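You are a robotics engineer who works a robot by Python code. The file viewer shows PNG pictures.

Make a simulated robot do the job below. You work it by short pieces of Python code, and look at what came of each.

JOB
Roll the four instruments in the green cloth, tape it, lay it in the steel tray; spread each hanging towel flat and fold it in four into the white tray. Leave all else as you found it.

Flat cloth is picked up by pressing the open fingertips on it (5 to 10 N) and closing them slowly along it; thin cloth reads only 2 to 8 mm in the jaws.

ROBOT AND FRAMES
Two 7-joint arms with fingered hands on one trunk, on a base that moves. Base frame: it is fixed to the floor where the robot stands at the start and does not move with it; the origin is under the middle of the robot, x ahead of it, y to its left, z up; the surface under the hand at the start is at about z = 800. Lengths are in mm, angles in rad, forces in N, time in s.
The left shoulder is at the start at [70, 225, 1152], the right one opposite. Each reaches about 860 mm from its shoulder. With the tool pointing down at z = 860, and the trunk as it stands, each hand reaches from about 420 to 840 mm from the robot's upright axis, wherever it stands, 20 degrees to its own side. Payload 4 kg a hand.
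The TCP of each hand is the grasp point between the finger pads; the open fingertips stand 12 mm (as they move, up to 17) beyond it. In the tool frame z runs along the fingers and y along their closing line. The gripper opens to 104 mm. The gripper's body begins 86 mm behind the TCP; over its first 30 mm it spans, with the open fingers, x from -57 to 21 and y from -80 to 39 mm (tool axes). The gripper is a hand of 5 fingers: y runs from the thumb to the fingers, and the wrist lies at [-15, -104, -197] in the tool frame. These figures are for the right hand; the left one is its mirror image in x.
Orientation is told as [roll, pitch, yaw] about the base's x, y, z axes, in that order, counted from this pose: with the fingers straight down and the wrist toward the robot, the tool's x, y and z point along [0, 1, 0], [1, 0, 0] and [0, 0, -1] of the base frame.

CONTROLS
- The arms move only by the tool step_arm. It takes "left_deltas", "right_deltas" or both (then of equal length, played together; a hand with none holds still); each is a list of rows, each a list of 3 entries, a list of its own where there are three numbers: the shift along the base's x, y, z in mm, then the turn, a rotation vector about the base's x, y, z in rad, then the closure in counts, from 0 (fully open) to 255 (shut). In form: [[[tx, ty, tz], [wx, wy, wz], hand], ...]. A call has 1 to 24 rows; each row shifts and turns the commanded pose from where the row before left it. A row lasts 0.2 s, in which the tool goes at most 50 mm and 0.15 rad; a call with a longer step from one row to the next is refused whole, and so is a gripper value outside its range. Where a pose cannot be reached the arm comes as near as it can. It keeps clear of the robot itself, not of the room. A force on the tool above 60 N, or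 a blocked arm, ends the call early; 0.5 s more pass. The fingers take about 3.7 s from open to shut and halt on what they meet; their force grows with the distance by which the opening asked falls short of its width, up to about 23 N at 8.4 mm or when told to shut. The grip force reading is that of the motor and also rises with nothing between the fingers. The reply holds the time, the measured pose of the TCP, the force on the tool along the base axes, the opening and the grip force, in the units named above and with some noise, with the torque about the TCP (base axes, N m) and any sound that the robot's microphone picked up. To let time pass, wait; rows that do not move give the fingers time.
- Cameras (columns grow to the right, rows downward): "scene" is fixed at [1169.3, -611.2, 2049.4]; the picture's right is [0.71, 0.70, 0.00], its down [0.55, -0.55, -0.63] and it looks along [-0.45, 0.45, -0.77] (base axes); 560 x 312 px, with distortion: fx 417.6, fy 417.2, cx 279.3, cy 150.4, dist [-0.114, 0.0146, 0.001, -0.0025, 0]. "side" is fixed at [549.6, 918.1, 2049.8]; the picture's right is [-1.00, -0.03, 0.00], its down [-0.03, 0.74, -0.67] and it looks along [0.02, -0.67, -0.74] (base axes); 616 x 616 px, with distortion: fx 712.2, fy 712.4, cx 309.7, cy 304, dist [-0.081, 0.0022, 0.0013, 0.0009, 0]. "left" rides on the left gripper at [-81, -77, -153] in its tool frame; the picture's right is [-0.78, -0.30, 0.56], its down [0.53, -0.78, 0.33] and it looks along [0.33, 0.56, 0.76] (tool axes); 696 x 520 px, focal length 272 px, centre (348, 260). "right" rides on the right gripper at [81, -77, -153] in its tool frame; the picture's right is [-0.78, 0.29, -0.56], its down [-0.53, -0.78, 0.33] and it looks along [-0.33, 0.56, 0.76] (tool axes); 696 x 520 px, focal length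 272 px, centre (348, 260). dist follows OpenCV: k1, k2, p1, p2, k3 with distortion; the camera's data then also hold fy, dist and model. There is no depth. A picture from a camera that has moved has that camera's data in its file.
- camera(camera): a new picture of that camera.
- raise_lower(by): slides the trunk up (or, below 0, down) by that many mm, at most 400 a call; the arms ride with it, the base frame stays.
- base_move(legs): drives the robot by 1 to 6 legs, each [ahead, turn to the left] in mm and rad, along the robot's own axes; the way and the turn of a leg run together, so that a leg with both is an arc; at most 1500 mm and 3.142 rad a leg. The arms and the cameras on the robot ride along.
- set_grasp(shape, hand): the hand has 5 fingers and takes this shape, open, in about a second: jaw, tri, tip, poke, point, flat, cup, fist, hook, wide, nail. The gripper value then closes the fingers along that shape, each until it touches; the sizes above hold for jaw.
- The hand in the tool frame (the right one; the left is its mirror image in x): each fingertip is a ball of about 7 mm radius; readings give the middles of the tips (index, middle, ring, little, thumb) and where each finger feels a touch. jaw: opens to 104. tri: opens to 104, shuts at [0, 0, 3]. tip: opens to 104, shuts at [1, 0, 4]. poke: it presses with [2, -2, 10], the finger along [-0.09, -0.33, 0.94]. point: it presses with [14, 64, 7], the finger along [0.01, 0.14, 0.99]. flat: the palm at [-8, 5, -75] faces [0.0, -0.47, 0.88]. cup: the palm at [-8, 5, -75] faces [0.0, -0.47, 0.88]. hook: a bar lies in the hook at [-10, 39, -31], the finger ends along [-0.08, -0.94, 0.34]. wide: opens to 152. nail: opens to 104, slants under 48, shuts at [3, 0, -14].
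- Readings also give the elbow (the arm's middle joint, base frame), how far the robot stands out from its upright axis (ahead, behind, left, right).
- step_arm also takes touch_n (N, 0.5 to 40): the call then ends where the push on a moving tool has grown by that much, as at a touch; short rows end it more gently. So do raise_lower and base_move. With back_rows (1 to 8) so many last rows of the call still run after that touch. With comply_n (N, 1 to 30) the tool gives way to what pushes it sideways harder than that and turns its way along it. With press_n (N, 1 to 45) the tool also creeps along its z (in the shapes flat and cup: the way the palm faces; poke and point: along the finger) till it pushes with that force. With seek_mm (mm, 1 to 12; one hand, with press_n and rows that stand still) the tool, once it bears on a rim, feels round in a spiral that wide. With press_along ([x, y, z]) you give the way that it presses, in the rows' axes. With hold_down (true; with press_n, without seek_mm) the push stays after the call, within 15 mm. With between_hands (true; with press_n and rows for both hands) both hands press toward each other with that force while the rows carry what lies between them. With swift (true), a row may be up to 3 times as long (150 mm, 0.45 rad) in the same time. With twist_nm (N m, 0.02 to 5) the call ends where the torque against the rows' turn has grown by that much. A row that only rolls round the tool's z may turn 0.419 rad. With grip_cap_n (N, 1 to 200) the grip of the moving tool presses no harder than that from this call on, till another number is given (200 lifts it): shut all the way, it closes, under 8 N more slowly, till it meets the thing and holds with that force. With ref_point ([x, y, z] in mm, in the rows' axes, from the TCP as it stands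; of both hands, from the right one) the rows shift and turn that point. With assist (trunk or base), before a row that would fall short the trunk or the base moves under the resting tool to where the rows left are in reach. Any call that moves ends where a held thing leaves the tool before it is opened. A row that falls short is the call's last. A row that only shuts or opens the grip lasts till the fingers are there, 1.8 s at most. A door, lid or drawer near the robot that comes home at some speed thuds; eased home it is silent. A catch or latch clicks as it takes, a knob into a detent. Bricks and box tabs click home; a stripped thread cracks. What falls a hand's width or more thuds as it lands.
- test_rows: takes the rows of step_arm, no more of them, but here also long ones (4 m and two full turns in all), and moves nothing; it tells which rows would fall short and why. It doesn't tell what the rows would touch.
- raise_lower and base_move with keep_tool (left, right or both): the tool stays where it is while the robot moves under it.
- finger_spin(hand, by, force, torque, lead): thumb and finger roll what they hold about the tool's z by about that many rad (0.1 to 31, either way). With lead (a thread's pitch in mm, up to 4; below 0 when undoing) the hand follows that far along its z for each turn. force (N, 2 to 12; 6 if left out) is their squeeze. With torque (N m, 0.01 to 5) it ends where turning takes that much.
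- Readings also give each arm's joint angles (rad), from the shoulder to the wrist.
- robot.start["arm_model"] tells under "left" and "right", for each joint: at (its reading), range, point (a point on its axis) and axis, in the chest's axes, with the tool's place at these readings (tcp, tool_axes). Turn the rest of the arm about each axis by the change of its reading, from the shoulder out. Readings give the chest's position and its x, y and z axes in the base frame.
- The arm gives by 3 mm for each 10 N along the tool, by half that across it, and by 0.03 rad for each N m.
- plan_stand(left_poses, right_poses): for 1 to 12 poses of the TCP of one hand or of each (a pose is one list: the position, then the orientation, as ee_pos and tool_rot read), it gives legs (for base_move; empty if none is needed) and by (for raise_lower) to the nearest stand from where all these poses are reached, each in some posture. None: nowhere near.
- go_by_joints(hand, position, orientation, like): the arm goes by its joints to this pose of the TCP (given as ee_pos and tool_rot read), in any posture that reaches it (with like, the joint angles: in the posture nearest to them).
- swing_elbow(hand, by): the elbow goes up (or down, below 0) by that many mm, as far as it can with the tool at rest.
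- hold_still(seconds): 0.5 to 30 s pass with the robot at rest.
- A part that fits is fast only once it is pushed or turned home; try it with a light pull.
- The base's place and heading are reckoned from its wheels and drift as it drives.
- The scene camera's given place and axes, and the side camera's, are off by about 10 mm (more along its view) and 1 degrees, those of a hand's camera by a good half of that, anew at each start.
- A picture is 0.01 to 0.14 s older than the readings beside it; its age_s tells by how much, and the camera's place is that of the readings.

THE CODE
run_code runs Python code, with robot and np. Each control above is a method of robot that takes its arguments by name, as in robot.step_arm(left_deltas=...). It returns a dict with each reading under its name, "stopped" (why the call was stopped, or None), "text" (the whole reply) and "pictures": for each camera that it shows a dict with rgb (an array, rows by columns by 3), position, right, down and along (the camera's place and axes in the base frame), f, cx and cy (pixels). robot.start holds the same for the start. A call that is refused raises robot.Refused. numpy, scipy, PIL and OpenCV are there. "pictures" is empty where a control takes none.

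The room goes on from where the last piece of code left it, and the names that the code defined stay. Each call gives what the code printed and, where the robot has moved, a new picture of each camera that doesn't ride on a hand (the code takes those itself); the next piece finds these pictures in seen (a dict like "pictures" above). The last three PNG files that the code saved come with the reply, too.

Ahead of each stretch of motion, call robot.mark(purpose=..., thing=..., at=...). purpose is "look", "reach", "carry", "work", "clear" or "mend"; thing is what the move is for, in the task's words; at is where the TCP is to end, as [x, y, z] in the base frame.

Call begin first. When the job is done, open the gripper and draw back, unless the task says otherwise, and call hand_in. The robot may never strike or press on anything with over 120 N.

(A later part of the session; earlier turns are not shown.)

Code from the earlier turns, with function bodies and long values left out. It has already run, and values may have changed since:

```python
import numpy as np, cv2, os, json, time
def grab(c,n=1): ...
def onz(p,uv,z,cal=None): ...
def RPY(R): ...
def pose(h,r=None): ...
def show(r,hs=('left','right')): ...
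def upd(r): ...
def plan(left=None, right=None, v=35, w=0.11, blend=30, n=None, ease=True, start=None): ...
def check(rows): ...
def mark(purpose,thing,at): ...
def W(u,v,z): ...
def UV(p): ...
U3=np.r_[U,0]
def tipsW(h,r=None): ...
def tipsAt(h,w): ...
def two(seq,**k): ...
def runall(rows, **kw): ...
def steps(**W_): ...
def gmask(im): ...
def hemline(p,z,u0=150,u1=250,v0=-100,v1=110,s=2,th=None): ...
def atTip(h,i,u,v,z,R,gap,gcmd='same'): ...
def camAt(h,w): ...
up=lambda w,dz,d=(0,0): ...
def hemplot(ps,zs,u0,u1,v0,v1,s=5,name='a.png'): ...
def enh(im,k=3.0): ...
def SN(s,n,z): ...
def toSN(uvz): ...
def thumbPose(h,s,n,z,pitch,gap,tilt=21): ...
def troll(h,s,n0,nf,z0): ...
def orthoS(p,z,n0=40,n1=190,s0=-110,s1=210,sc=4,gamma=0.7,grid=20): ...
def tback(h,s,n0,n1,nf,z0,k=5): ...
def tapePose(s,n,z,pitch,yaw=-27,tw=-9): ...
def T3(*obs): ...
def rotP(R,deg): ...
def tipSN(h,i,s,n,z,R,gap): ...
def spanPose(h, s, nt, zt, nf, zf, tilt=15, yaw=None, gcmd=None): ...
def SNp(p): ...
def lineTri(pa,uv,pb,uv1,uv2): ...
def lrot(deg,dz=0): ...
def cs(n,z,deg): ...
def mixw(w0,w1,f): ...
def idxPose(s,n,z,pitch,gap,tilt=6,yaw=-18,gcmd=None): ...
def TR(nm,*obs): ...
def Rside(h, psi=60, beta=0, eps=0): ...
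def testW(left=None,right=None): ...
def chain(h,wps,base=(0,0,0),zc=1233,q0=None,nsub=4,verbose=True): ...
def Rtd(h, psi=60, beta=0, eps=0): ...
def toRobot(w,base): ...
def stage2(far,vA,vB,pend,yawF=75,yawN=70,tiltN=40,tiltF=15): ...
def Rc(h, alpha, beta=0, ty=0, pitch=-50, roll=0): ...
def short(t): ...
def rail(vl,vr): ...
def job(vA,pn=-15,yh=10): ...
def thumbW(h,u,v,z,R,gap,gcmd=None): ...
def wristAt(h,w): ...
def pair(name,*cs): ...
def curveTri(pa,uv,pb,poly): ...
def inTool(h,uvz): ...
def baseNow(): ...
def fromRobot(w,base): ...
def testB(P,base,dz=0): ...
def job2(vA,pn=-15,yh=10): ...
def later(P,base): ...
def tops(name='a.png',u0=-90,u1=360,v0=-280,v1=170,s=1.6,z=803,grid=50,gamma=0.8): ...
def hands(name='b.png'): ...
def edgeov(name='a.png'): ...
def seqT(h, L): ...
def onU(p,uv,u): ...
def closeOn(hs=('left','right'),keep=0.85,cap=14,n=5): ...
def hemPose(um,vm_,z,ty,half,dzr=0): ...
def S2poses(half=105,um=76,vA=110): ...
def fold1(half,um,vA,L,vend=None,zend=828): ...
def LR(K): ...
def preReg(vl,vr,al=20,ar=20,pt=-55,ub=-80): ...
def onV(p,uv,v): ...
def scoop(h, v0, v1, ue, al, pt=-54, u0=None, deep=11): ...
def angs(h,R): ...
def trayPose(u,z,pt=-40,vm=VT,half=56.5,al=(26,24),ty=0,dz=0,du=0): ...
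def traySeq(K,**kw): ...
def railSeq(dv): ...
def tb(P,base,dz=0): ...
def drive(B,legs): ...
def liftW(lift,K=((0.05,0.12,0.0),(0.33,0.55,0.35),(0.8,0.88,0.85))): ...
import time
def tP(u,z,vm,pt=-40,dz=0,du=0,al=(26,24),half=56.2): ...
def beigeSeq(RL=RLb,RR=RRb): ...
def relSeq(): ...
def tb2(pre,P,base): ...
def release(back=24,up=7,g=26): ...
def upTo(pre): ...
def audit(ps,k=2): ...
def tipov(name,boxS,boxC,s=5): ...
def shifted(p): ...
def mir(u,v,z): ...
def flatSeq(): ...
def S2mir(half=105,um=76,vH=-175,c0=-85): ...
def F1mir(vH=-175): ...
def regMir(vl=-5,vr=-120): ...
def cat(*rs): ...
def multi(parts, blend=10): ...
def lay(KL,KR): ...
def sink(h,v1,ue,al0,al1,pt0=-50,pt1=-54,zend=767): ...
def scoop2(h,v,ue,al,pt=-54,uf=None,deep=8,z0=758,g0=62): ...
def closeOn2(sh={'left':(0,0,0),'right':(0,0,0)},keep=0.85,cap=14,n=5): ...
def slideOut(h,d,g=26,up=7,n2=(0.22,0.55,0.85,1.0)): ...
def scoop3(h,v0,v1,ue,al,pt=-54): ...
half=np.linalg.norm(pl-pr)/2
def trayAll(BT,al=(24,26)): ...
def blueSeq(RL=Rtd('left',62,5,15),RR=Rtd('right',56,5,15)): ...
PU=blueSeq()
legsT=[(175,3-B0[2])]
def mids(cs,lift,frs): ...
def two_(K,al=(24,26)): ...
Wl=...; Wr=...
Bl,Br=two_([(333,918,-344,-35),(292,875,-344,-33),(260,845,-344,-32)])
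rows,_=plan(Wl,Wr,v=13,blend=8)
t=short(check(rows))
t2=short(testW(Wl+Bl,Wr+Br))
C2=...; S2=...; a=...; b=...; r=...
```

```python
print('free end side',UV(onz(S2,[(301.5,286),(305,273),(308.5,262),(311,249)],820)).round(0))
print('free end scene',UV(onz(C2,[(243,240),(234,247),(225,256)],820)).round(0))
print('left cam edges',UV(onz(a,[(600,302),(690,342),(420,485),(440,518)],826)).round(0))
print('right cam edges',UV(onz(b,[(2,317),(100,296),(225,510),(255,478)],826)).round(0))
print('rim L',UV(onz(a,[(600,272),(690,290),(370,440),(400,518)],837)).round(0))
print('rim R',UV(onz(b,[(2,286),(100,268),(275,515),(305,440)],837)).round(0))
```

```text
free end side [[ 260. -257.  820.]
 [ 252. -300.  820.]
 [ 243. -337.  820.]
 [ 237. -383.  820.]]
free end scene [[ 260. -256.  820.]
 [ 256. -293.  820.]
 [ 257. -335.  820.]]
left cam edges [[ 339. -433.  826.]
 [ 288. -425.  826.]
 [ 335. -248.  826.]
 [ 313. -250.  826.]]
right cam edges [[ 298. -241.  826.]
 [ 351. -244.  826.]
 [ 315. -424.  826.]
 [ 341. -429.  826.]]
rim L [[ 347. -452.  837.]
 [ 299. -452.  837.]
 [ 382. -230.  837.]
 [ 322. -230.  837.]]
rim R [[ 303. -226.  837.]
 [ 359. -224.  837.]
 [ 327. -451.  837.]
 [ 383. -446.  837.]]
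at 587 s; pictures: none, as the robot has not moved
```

```python
Bl,Br=two_([(337,919,-342,-35,0,-2),(298,875,-340,-33,0,-7),(270,841,-339,-32,-1,-11)])
rows,_=plan(Bl,Br,v=13,blend=15); t=short(check(rows)); print(len(rows['left']),t)
if t=='OK':
    r=runall(rows); show(r); print(UV(np.array(r['left_elbow'])),UV(np.array(r['right_elbow'])))
    a=grab('left',1); b=grab('right',1)
    pair('b.png',(a,260,110,640,440,2.4,20,0.8),(b,40,110,420,440,2.4,20,0.8))
    S2=grab('side',2); C2=grab('scene',2)
    pair('a.png',(S2,200,170,360,320,5,20,0.8),(C2,160,170,320,312,5,20,0.8))
    print(tipsW('left').round(0),tipsW('right').round(0))
```

```text
14 OK
t 590.7 stopped: None
  left [ 638.5 -278.1  841.6] rpy [ -0.3 -31.9 -20.7] F [-2.3 -1.2 -0.6] gap 0.0 gf 14.1
  right [ 633.2 -388.3  839.6] rpy [  0.2 -32.1  29. ] F [1.8 0.  1.4] gap 0.0 gf 14.2
   left joints allow a turn about the tool's z of [1.92, -0.349]
   right joints allow a turn about the tool's z of [1.047, -3.142]
[  49.7  107.9 1020. ] [-216.1 -453.5  944. ]
[[ 274. -287.  839.]
 [ 281. -277.  840.]
 [ 280. -257.  841.]
 [ 283. -242.  853.]
 [ 264. -280.  833.]] [[ 263. -385.  838.]
 [ 270. -400.  838.]
 [ 271. -418.  839.]
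 [ 273. -433.  851.]
 [ 257. -396.  833.]]
at 591 s; pictures: scene, side, b.png, a.png
```

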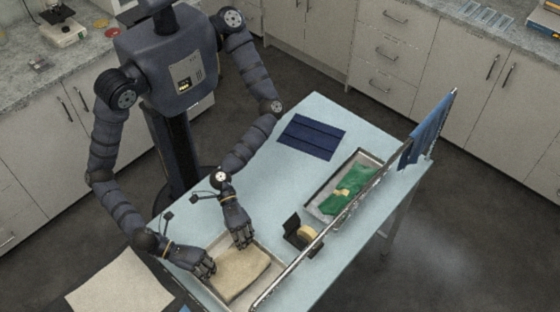

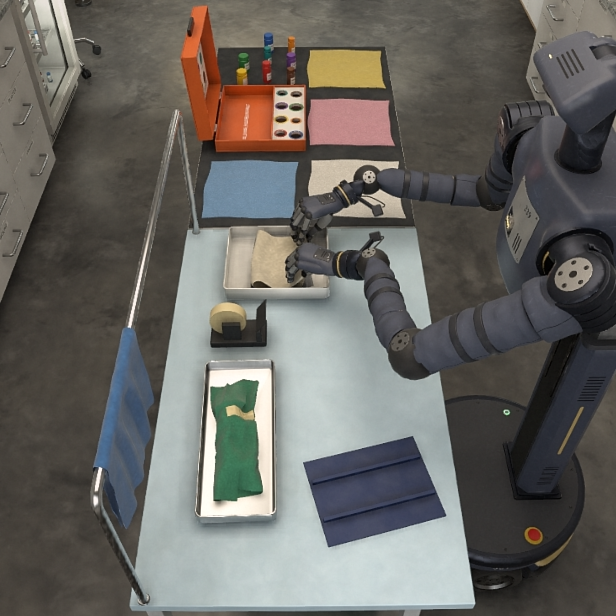

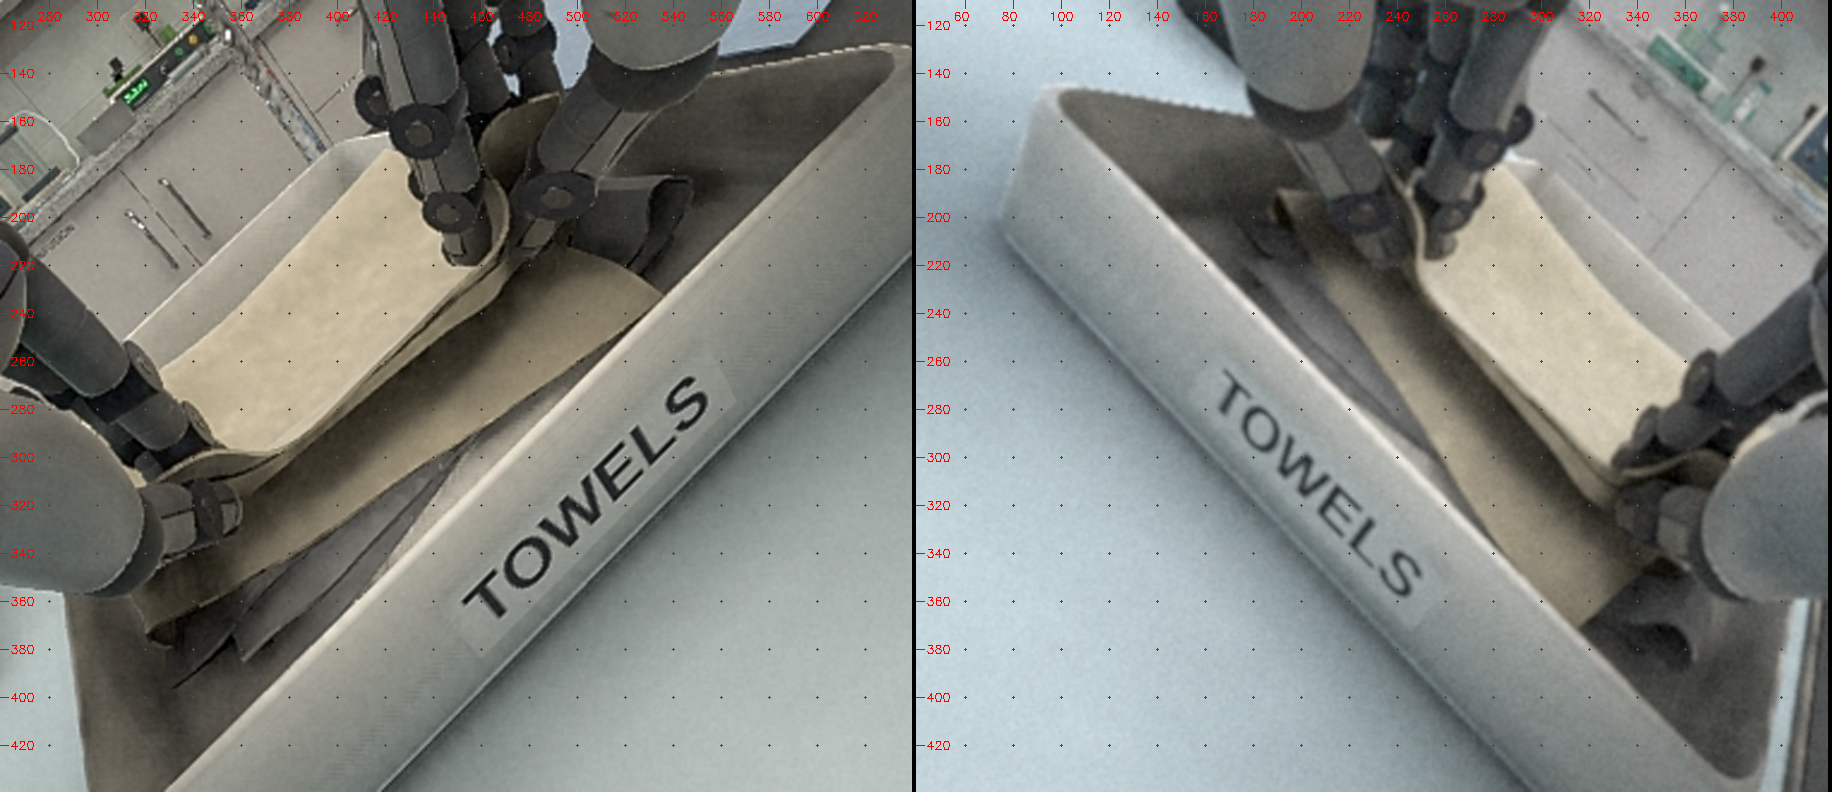

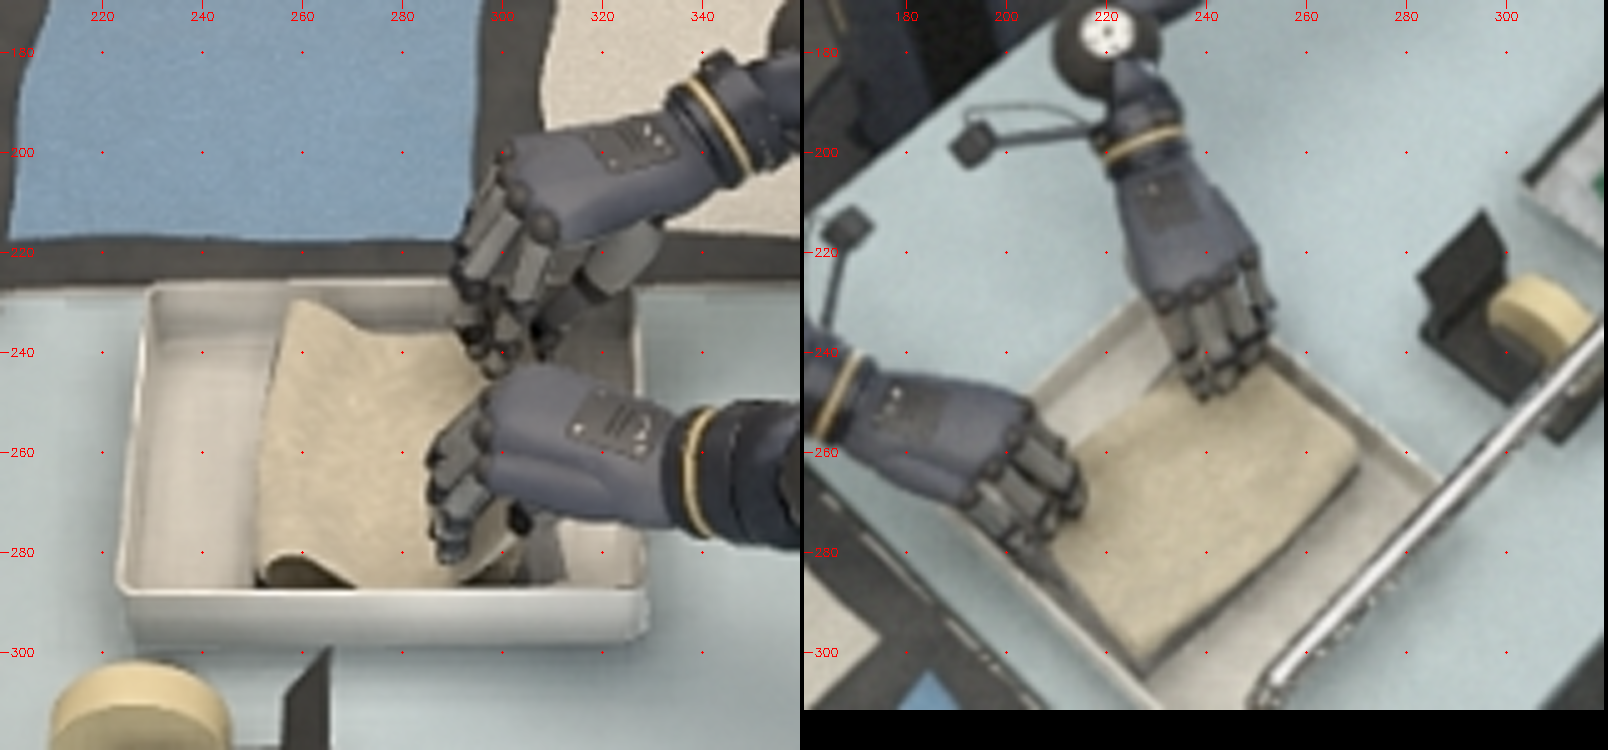

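```python
Wq=release(back=26,up=8)
p,R=pose('right'); Wq['right']=[(p-U3*6-np.array([0,0,2.]),R,0)]+[(w[0]-U3*6,)+w[1:] for w in Wq['right']]
p,R=pose('left'); Wq['left']=[(p-np.array([0,0,1.]),R,0)]+Wq['left']
print(short(testW(**Wq)),tipsAt('right',Wq['right'][-1])[4])
mark('clear','beige towel',Wq['right'][-1][0])
r=runall(steps(**Wq)); show(r); print(tipsW('left').round(0),tipsW('right').round(0))
a=grab('left',2); b=grab('right',2)
pair('b.png',(a,260,110,640,440,2.4,20,0.8),(b,40,110,420,440,2.4,20,0.8))
S2=grab('side',3); C2=grab('scene',3)
pair('a.png',(S2,200,170,360,320,5,20,0.8),(C2,160,170,320,312,5,20,0.8))
```

```text
OK [ 210.5 -400.5  840.8]
t 593.0 stopped: None
  left [ 610.9 -279.7  856. ] rpy [ -0.1 -31.9 -20.7] F [-1.7  1.3  0.2] gap 27.8 gf 0.2
  right [ 599.  -391.   854.8] rpy [  0.1 -32.1  29. ] F [ 2.  -1.4  0.4] gap 26.8 gf 0.1
   left joints allow a turn about the tool's z of [1.92, -0.349]
   right joints allow a turn about the tool's z of [1.047, -3.316]
[[ 257. -297.  863.]
 [ 264. -282.  863.]
 [ 271. -266.  867.]
 [ 273. -250.  879.]
 [ 228. -278.  842.]] [[ 240. -381.  862.]
 [ 247. -396.  862.]
 [ 252. -411.  865.]
 [ 256. -427.  877.]
 [ 210. -401.  841.]]
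at 593 s; pictures: scene, side, b.png, a.png
```

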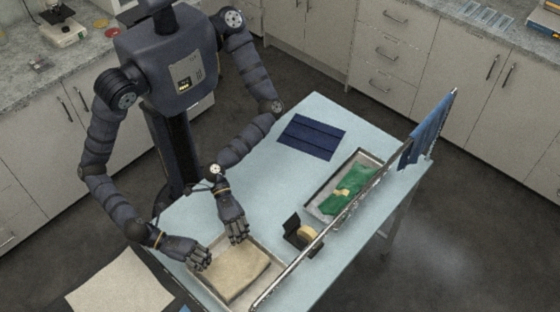

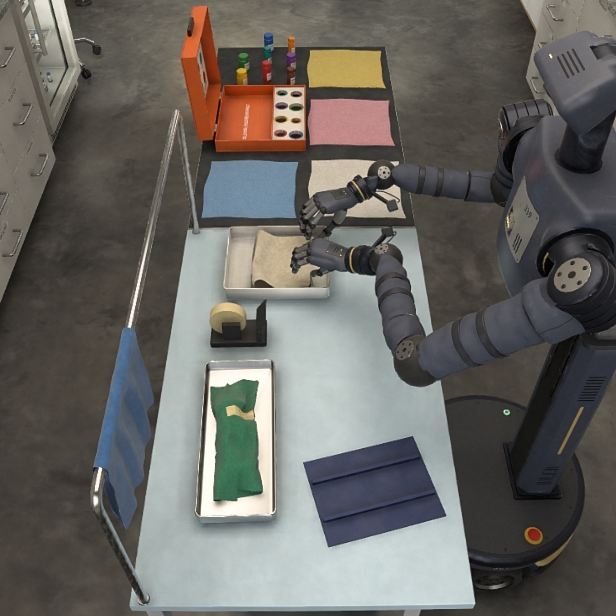

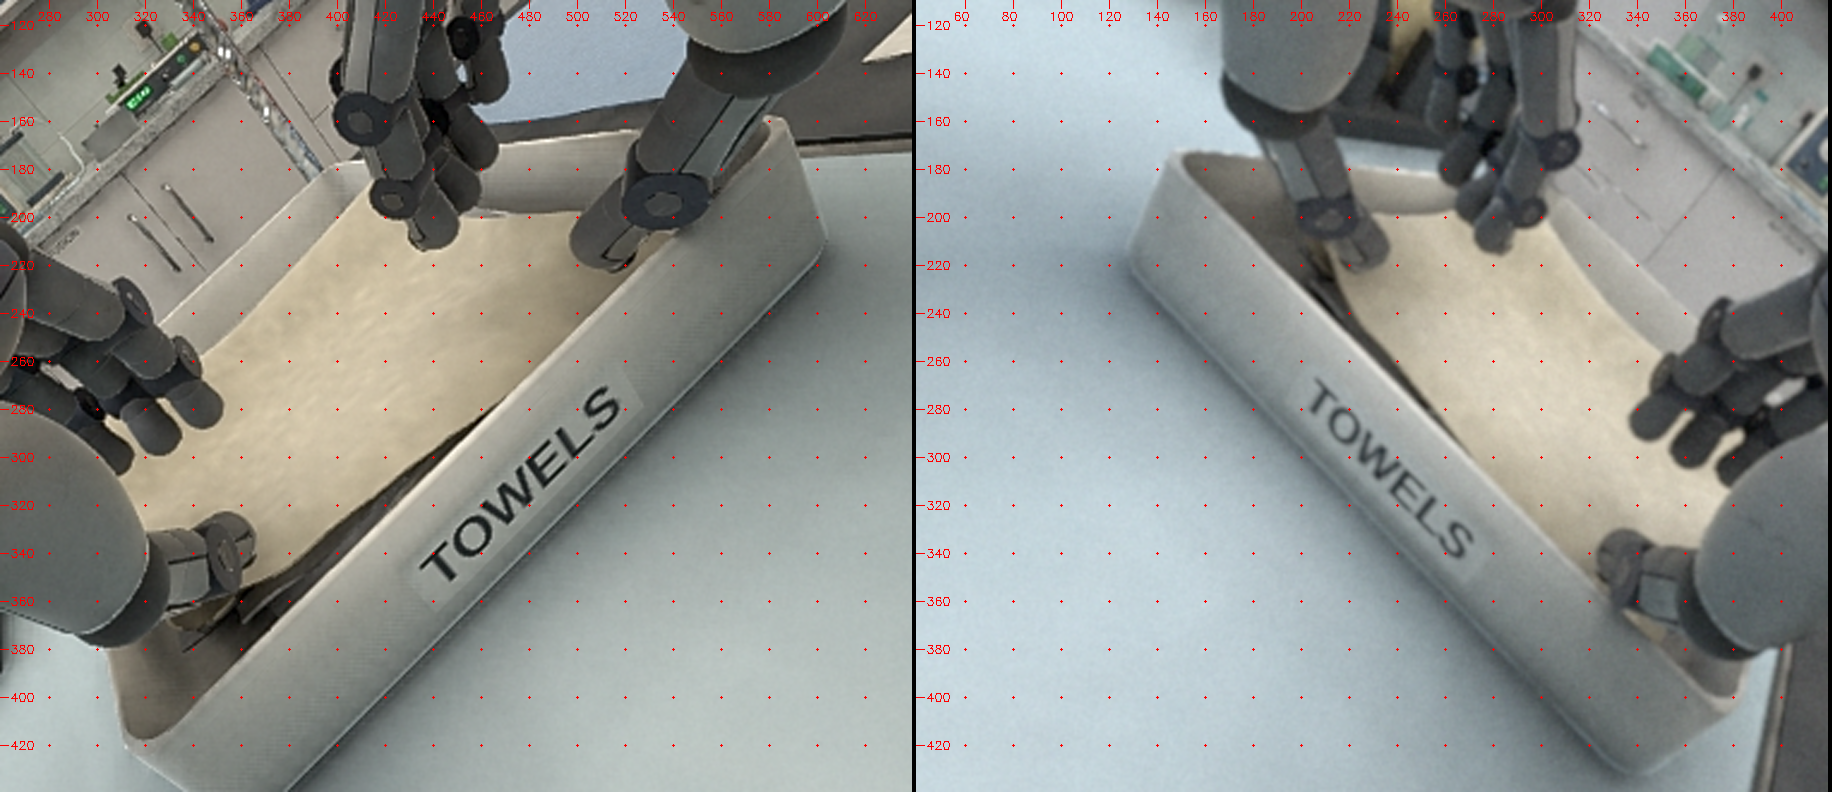

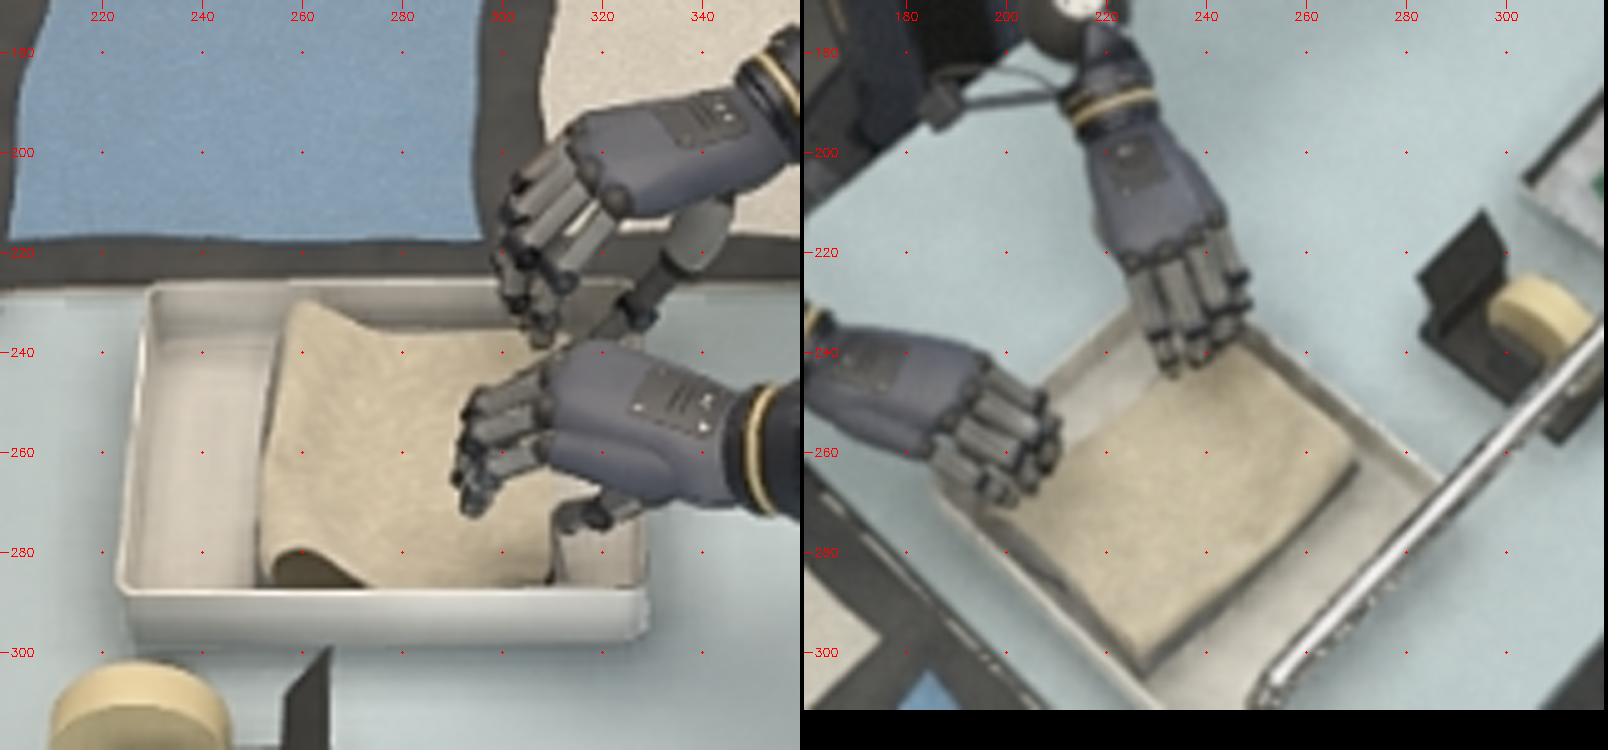

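```python
S2=grab('side',5); C2=grab('scene',5)
pair('a.png',(S2,85,320,165,540,4.5,10,0.6),(C2,385,80,470,180,9,10,0.6))
B1=baseNow()
def upTo2(pre,dz=150):
    out={}
    for h in pre:
        p,R=pose(h)
        w1=(p+np.array([0,0,45.])-U3*5,R,30)
        m=mixw(w1,pre[h],0.45); w2=(np.r_[m[0][:2],p[2]+dz],m[1],44)
        out[h]=[w1,w2]
    return out
def tblue(B,PU,full=False):
    T={h:[fromRobot(toRobot(w,B),B1) for w in PU[h]] for h in PU}
    u=upTo2({h:T[h][0] for h in T})
    t=testW(**{h:u[h]+T[h] for h in T}); return t if full else short(t)
for B in [(197,112,15),(185,130,12),(200,130,8),(210,90,20),(215,70,22),(190,100,22),(220,100,12)]:
    print(B,tblue(B,PU))
print(tblue((197,112,15),PU,True))
```

```text
(197, 112, 15) l:row 8, 9  16.0
(185, 130, 12) l:row 8, 9  6.0
(200, 130, 8) l:row 8, 9  7.0
(210, 90, 20) l:row 8, 9  26.0
(215, 70, 22) l:row 6, 8, 9  8.0
(190, 100, 22) l:row 5, 6, 8, 9  15.0
(220, 100, 12) l:row 8, 9  22.0
left hand would fall short: row 8, 9 (row 8: joint 3, 7 at its end (1 is at the shoulder); short by 16.0 mm and 0.105 rad; another posture of the arm reaches the last pose; with assist the robot looks for a place from which the rows are in reach)
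left fingertips at the last pose, as now bent (base frame): [[708.0, 63.0, 1301.0], [722.0, 73.0, 1301.0], [734.0, 85.0, 1305.0], [742.0, 100.0, 1315.0], [695.0, 91.0, 1273.0]]
right fingertips at the last pose, as now bent (base frame): [[684.0, -91.0, 1301.0], [694.0, -105.0, 1301.0], [701.0, -119.0, 1303.0], [705.0, -136.0, 1315.0], [663.0, -114.0, 1273.0]]
at 593 s; pictures: scene, side, a.png
```

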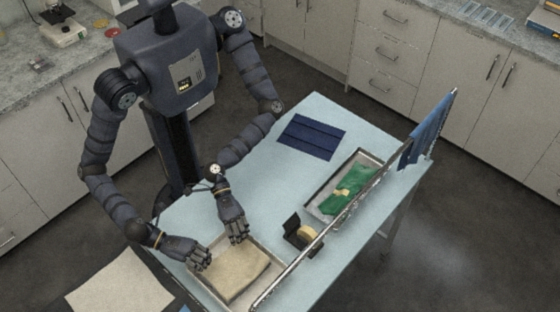

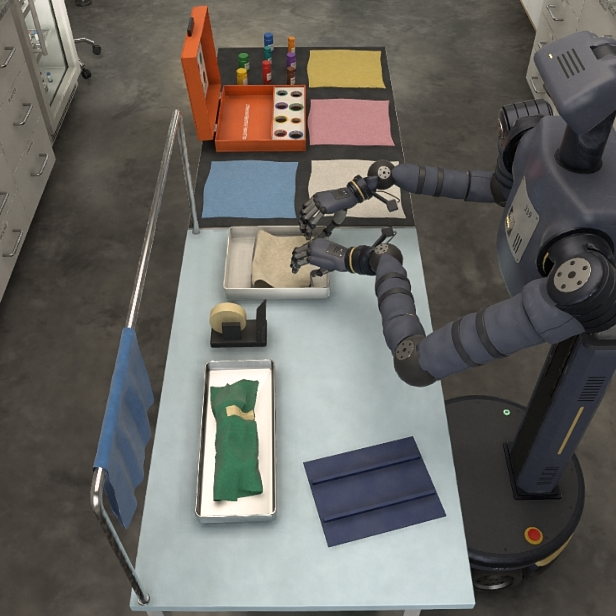

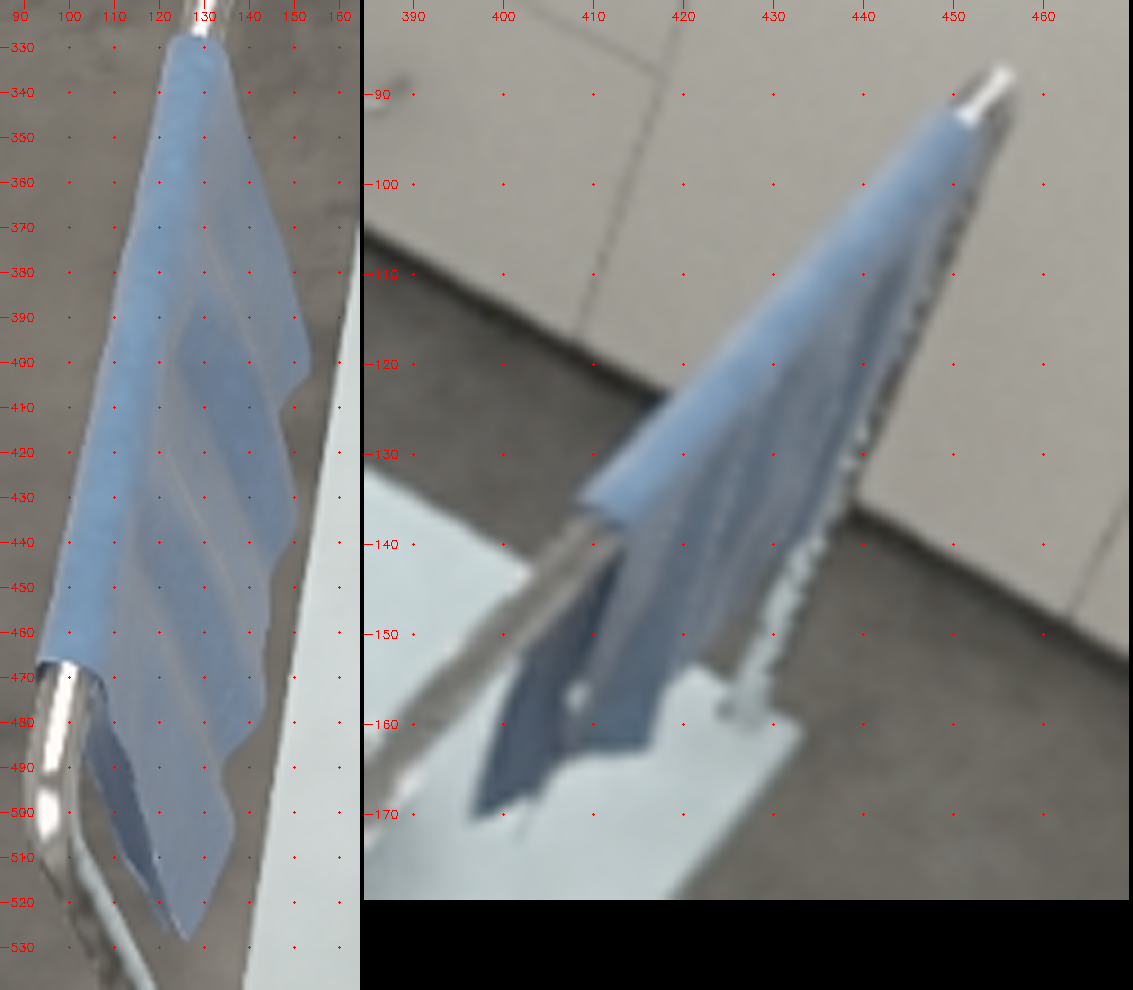

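```python
BU=(210,90,20)
import itertools
def blueSeq2(m1,m2,fin,u2=420,u3=430,RL=Rtd('left',62,5,15)):
    P=blueSeq(RL=RL); P['left'][4]=(W(455,397,1075),m1,0); P['left'][5]=(W(u2,397,1172),m2,0); P['left'][6]=(W(u3,397,1290),fin,0)
    P['right'][5]=(W(u2,207,1172),)+P['right'][5][1:]; P['right'][6]=(W(u3,207,1290),)+P['right'][6][1:]
    return P
for m2a in [(70,50,38),(80,45,30),(60,50,45),(85,50,45),(75,35,30)]:
  for fa in [(45,-45),(45,-60),(30,-55),(60,-55)]:
    P_=blueSeq2(Rtd('left',70,16,20),Rtd('left',*m2a),Rc('left',fa[0],0,0,fa[1]))
    print(m2a,fa,tblue(BU,P_))
```

```text
(70, 50, 38) (45, -45) l:row 8, 9  26.0
(70, 50, 38) (45, -60) l:row 8, 9  26.0
(70, 50, 38) (30, -55) l:row 8, 9  26.0
(70, 50, 38) (60, -55) l:row 8, 9  26.0
(80, 45, 30) (45, -45) l:row 8, 9  22.0
(80, 45, 30) (45, -60) l:row 8, 9  22.0
(80, 45, 30) (30, -55) l:row 8, 9  22.0
(80, 45, 30) (60, -55) l:row 8, 9  22.0
(60, 50, 45) (45, -45) l:row 8, 9  9.0
(60, 50, 45) (45, -60) l:row 8, 9  9.0
(60, 50, 45) (30, -55) l:row 8, 9  9.0
(60, 50, 45) (60, -55) l:row 8, 9  9.0
(85, 50, 45) (45, -45) OK
(85, 50, 45) (45, -60) OK
(85, 50, 45) (30, -55) OK
(85, 50, 45) (60, -55) OK
(75, 35, 30) (45, -45) l:row 9  112.0
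(75, 35, 30) (45, -60) l:row 9  110.0
(75, 35, 30) (30, -55) l:row 9  100.0
(75, 35, 30) (60, -55) l:row 9  113.0
at 593 s; pictures: scene, side
```

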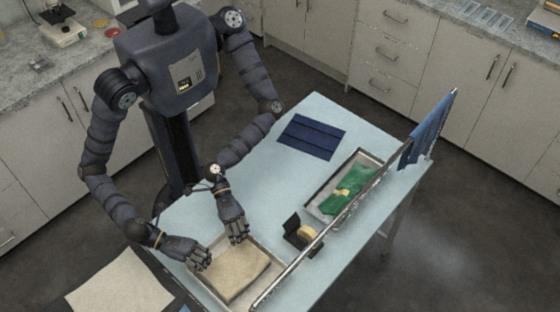

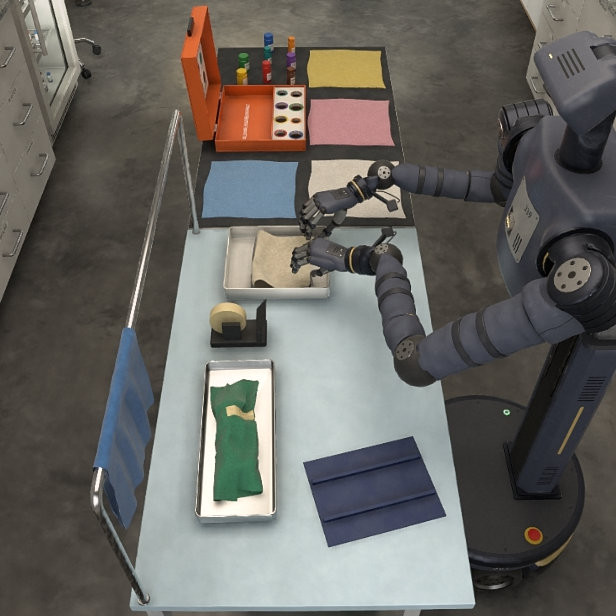

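```python
from scipy.optimize import least_squares
def solveLegs(B1,B2,s1=25,s3=45):
    def f(x):
        X,Y,th=B1; th=np.radians(th)
        for s,t in [(s1,x[0]),(x[1],0),(s3,B2[2]-B1[2]-x[0])]:
            t=np.radians(t); c=s if abs(t)<1e-9 else s*np.sin(t/2)/(t/2); X+=c*np.cos(th+t/2); Y+=c*np.sin(th+t/2); th+=t
        return [X-B2[0],Y-B2[1]]
    x=least_squares(f,[50,150]).x; return [(s1,x[0]),(x[1],0),(s3,B2[2]-B1[2]-x[0])]
legsU=solveLegs(B1,BU); print(legsU,drive(B1,legsU))
PU=blueSeq2(Rtd('left',72,16,22),Rtd('left',85,50,45),Rc('left',45,0,0,-45))
PU['left'][0]=thumbW('left',468,452,1075,Rtd('left',62,5,15),44)
print(tblue(BU,PU))
pre={h:fromRobot(toRobot(PU[h][0],BU),B1) for h in PU}
u=upTo2(pre); rows,ps=plan(u['left']+[pre['left']],u['right']+[pre['right']],v=34,w=0.13,blend=35); t=short(check(rows)); print(len(rows['left']),t); audit(ps,2)
```

```text
[(25, np.float64(61.13945044471415)), (np.float64(156.7078600371108), 0), (45, np.float64(-44.137481629108635))] (np.float64(210.0), np.float64(90.0), np.float64(20.0))
OK
17 OK
0 L [ 243. -284.  856.] cam [  76. -299.  945.] R [ 225. -394.  855.] cam [  58. -386.  944.] camsep 89
2 L [ 242. -275.  902.] cam [  74. -289.  989.] R [ 223. -388.  902.] cam [  55. -379.  989.] camsep 92
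4 L [ 260. -232.  936.] cam [  78. -229.  987.] R [ 233. -363.  934.] cam [  52. -358.  989.] camsep 132
6 L [ 281. -184.  968.] cam [  94. -159.  983.] R [ 245. -333.  967.] cam [  57. -336.  988.] camsep 181
8 L [ 303. -135. 1000.] cam [121. -86. 980.] R [ 258. -302.  998.] cam [  70. -317.  986.] camsep 236
10 L [ 324.  -86. 1022.] cam [157. -13. 971.] R [ 270. -273. 1016.] cam [  88. -303.  974.] camsep 298
12 L [ 345.  -38. 1042.] cam [202.  60. 965.] R [ 283. -243. 1029.] cam [ 113. -291.  960.] camsep 362
14 L [ 366.   11. 1061.] cam [255. 131. 966.] R [ 295. -213. 1043.] cam [ 144. -281.  951.] camsep 427
16 L [ 385.   55. 1079.] cam [307. 192. 975.] R [ 306. -186. 1055.] cam [ 176. -272.  948.] camsep 484
at 593 s; pictures: scene, side
```

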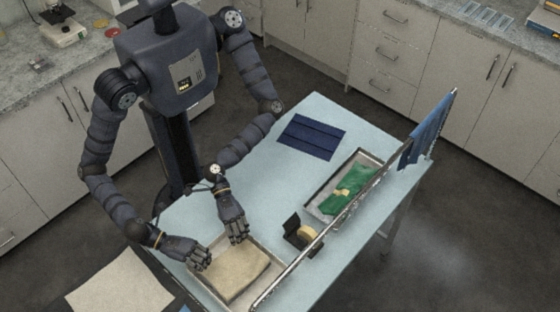

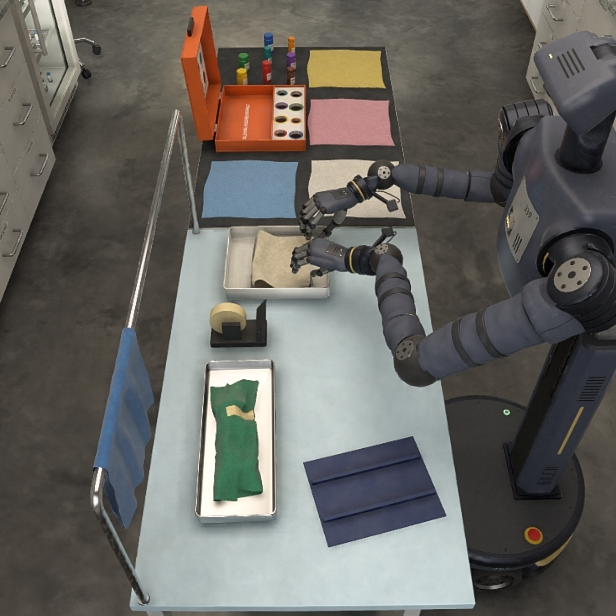

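```python
mark('reach','blue towel',PU['right'][0][0])
r=runall(rows); show(r); print(r['left_joint angles'],r['right_joint angles'],UV(np.array(r['left_elbow'])),UV(np.array(r['right_elbow'])))
a=grab('left',3); b=grab('right',3); hands('b.png'); aU1,bU1=a,b
S2=grab('side',3); C2=grab('scene',3)
pair('a.png',(S2,200,190,360,320,5,20,0.8),(C2,160,190,320,312,5,20,0.8))
pts={'Lthumb':W(*tipsW('left')[4]),'Rthumb':W(*tipsW('right')[4]),'Lcam':W(*camAt('left',pose('left'))),'Rcam':W(*camAt('right',pose('right'))),'Relbow':np.array(r['right_elbow'])}
B1=baseNow()
for k,(i,f) in enumerate([(0,0),(0,.25),(0,.5),(0,.75),(0,1),(1,1),(2,.25),(2,.5),(2,.75),(2,1)]):
    B=drive(B1,legsU[:i]+[(legsU[i][0]*f,legsU[i][1]*f)])
    print(np.array(B),{n:UV(fromRobot(toRobot((p,np.eye(3)),B1),B)[0]).round(0).astype(int).tolist() for n,p in pts.items()})
```

```text
t 596.9 stopped: None
  left [ 738.4   76.6 1083.7] rpy [  92.3  -15.4 -131.9] F [-1.3  1.7  1.6] gap 44.6 gf 0.0
  right [ 671.5 -171.8 1058. ] rpy [-94.3 -15.1 109.9] F [ 2.5 -5.3  4.8] gap 42.8 gf 0.0
   left joints allow a turn about the tool's z of [2.443, -0.698]
   right joints allow a turn about the tool's z of [1.047, -3.665]
[1.494, 0.73, -2.033, 1.138, -2.515, -1.203, 2.707] [0.138, 0.342, -0.15, 1.904, 1.784, -0.639, -2.595] [  59.4  361.8 1206. ] [-136.2 -402.8  928. ]
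[ 89.3 -93.1   3. ] {'Lthumb': [412, 83, 1076], 'Rthumb': [320, -206, 1050], 'Lcam': [320, 207, 979], 'Rcam': [183, -270, 949], 'Relbow': [-136, -403, 928]}
[ 95.4 -91.9  18.3] {'Lthumb': [353, 258, 1076], 'Rthumb': [342, -45, 1050], 'Lcam': [232, 353, 979], 'Rcam': [226, -143, 949], 'Relbow': [-47, -355, 928]}
[101.  -89.2  33.6] {'Lthumb': [251, 411, 1076], 'Rthumb': [320, 116, 1050], 'Lcam': [109, 471, 979], 'Rcam': [234, -9, 949], 'Relbow': [27, -286, 928]}
[105.7 -85.1  48.9] {'Lthumb': [112, 532, 1076], 'Rthumb': [257, 265, 1050], 'Lcam': [-41, 552, 979], 'Rcam': [207, 122, 949], 'Relbow': [80, -200, 928]}
[109.2 -79.9  64.1] {'Lthumb': [-52, 611, 1076], 'Rthumb': [157, 392, 1050], 'Lcam': [-205, 591, 979], 'Rcam': [146, 241, 949], 'Relbow': [108, -103, 928]}
[177.5  61.1  64.1] {'Lthumb': [24, 749, 1076], 'Rthumb': [233, 529, 1050], 'Lcam': [-130, 728, 979], 'Rcam': [222, 378, 949], 'Relbow': [184, 34, 928]}
[183.4  70.7  53.1] {'Lthumb': [154, 708, 1076], 'Rthumb': [317, 453, 1050], 'Lcam': [0, 717, 979], 'Rcam': [278, 307, 949], 'Relbow': [175, -24, 928]}
[190.9  79.   42.1] {'Lthumb': [274, 644, 1076], 'Rthumb': [386, 362, 1050], 'Lcam': [124, 682, 979], 'Rcam': [320, 226, 949], 'Relbow': [155, -79, 928]}
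[200.   85.7  31. ] {'Lthumb': [381, 557, 1076], 'Rthumb': [436, 259, 1050], 'Lcam': [241, 623, 979], 'Rcam': [345, 138, 949], 'Relbow': [125, -129, 928]}
[210.1  90.5  20. ] {'Lthumb': [468, 452, 1076], 'Rthumb': [465, 149, 1050], 'Lcam': [344, 544, 979], 'Rcam': [353, 48, 949], 'Relbow': [86, -173, 928]}
at 597 s; pictures: scene, side, b.png, a.png
```

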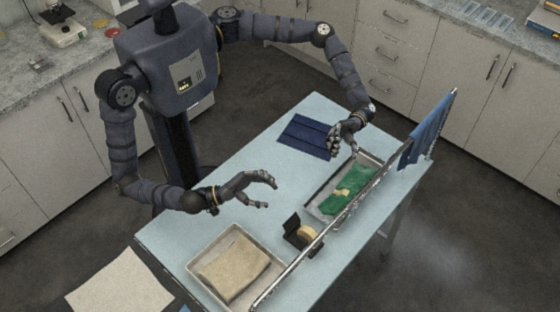

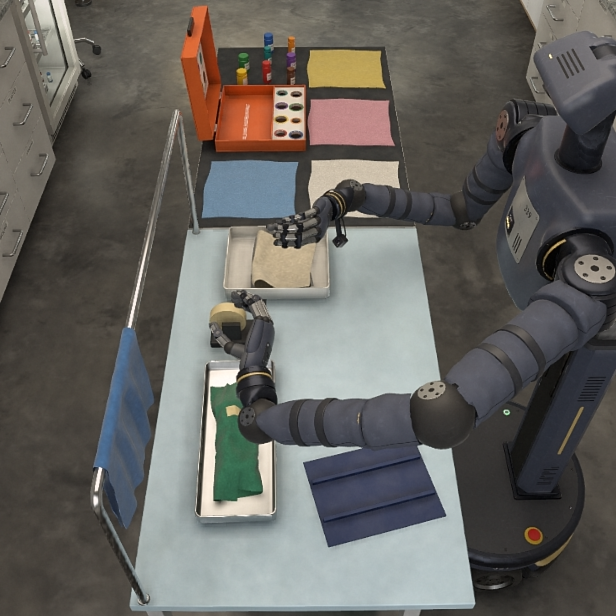

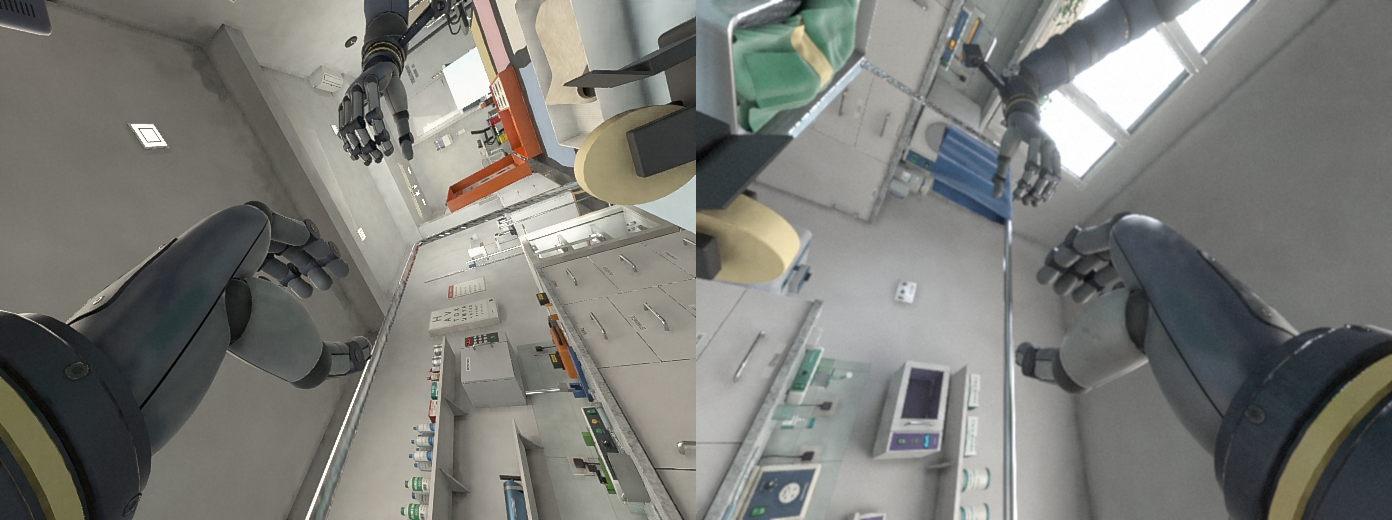

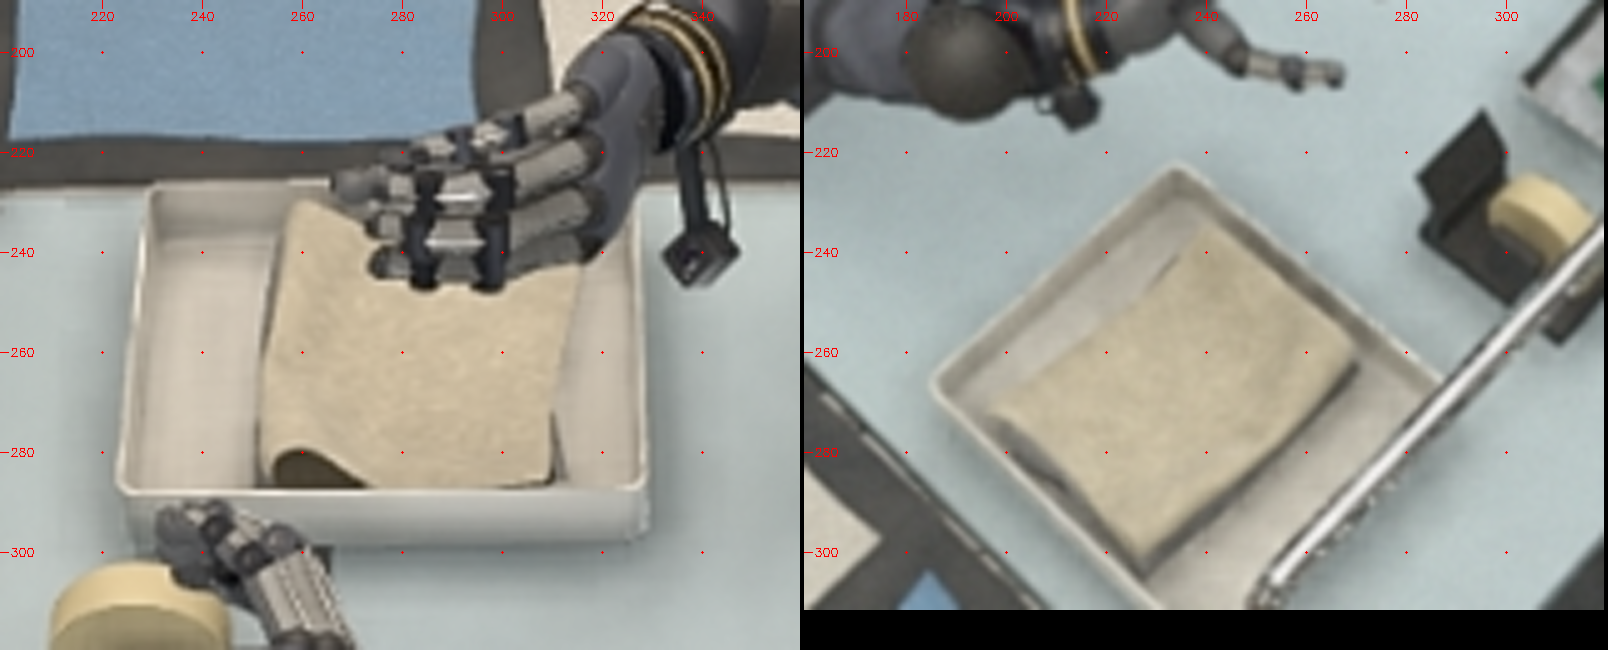

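```python
r=upd(robot.base_move(legs=[[float(s),float(np.radians(t))] for s,t in legsU])); show(r); print(baseNow(),tipsW('left').round(0),tipsW('right').round(0))
a=grab('left',4); b=grab('right',4); hands('b.png'); aU2,bU2=a,b
S2=grab('side',4); C2=grab('scene',4)
tipov('a.png',(85,320,230,560),(350,70,470,190),4)
```

```text
t 603.3 stopped: None
  left [ 787.7  432.2 1082.8] rpy [  92.3  -15.5 -115.7] F [-3.4  0.9  2.2] gap 44.6 gf 0.0
  right [ 792.5  174.6 1057.3] rpy [-94.2 -15.2 126. ] F [ 1.7 -2.9  2. ] gap 42.8 gf 0.0
(211.7, 88.2, np.float64(19.141597178554346)) [[ 448.  390. 1085.]
 [ 448.  394. 1102.]
 [ 446.  400. 1117.]
 [ 437.  407. 1133.]
 [ 474.  441. 1075.]] [[ 436.  187. 1059.]
 [ 437.  183. 1076.]
 [ 436.  178. 1091.]
 [ 425.  169. 1107.]
 [ 467.  137. 1049.]]
at 603 s; pictures: scene, side, b.png, a.png
```

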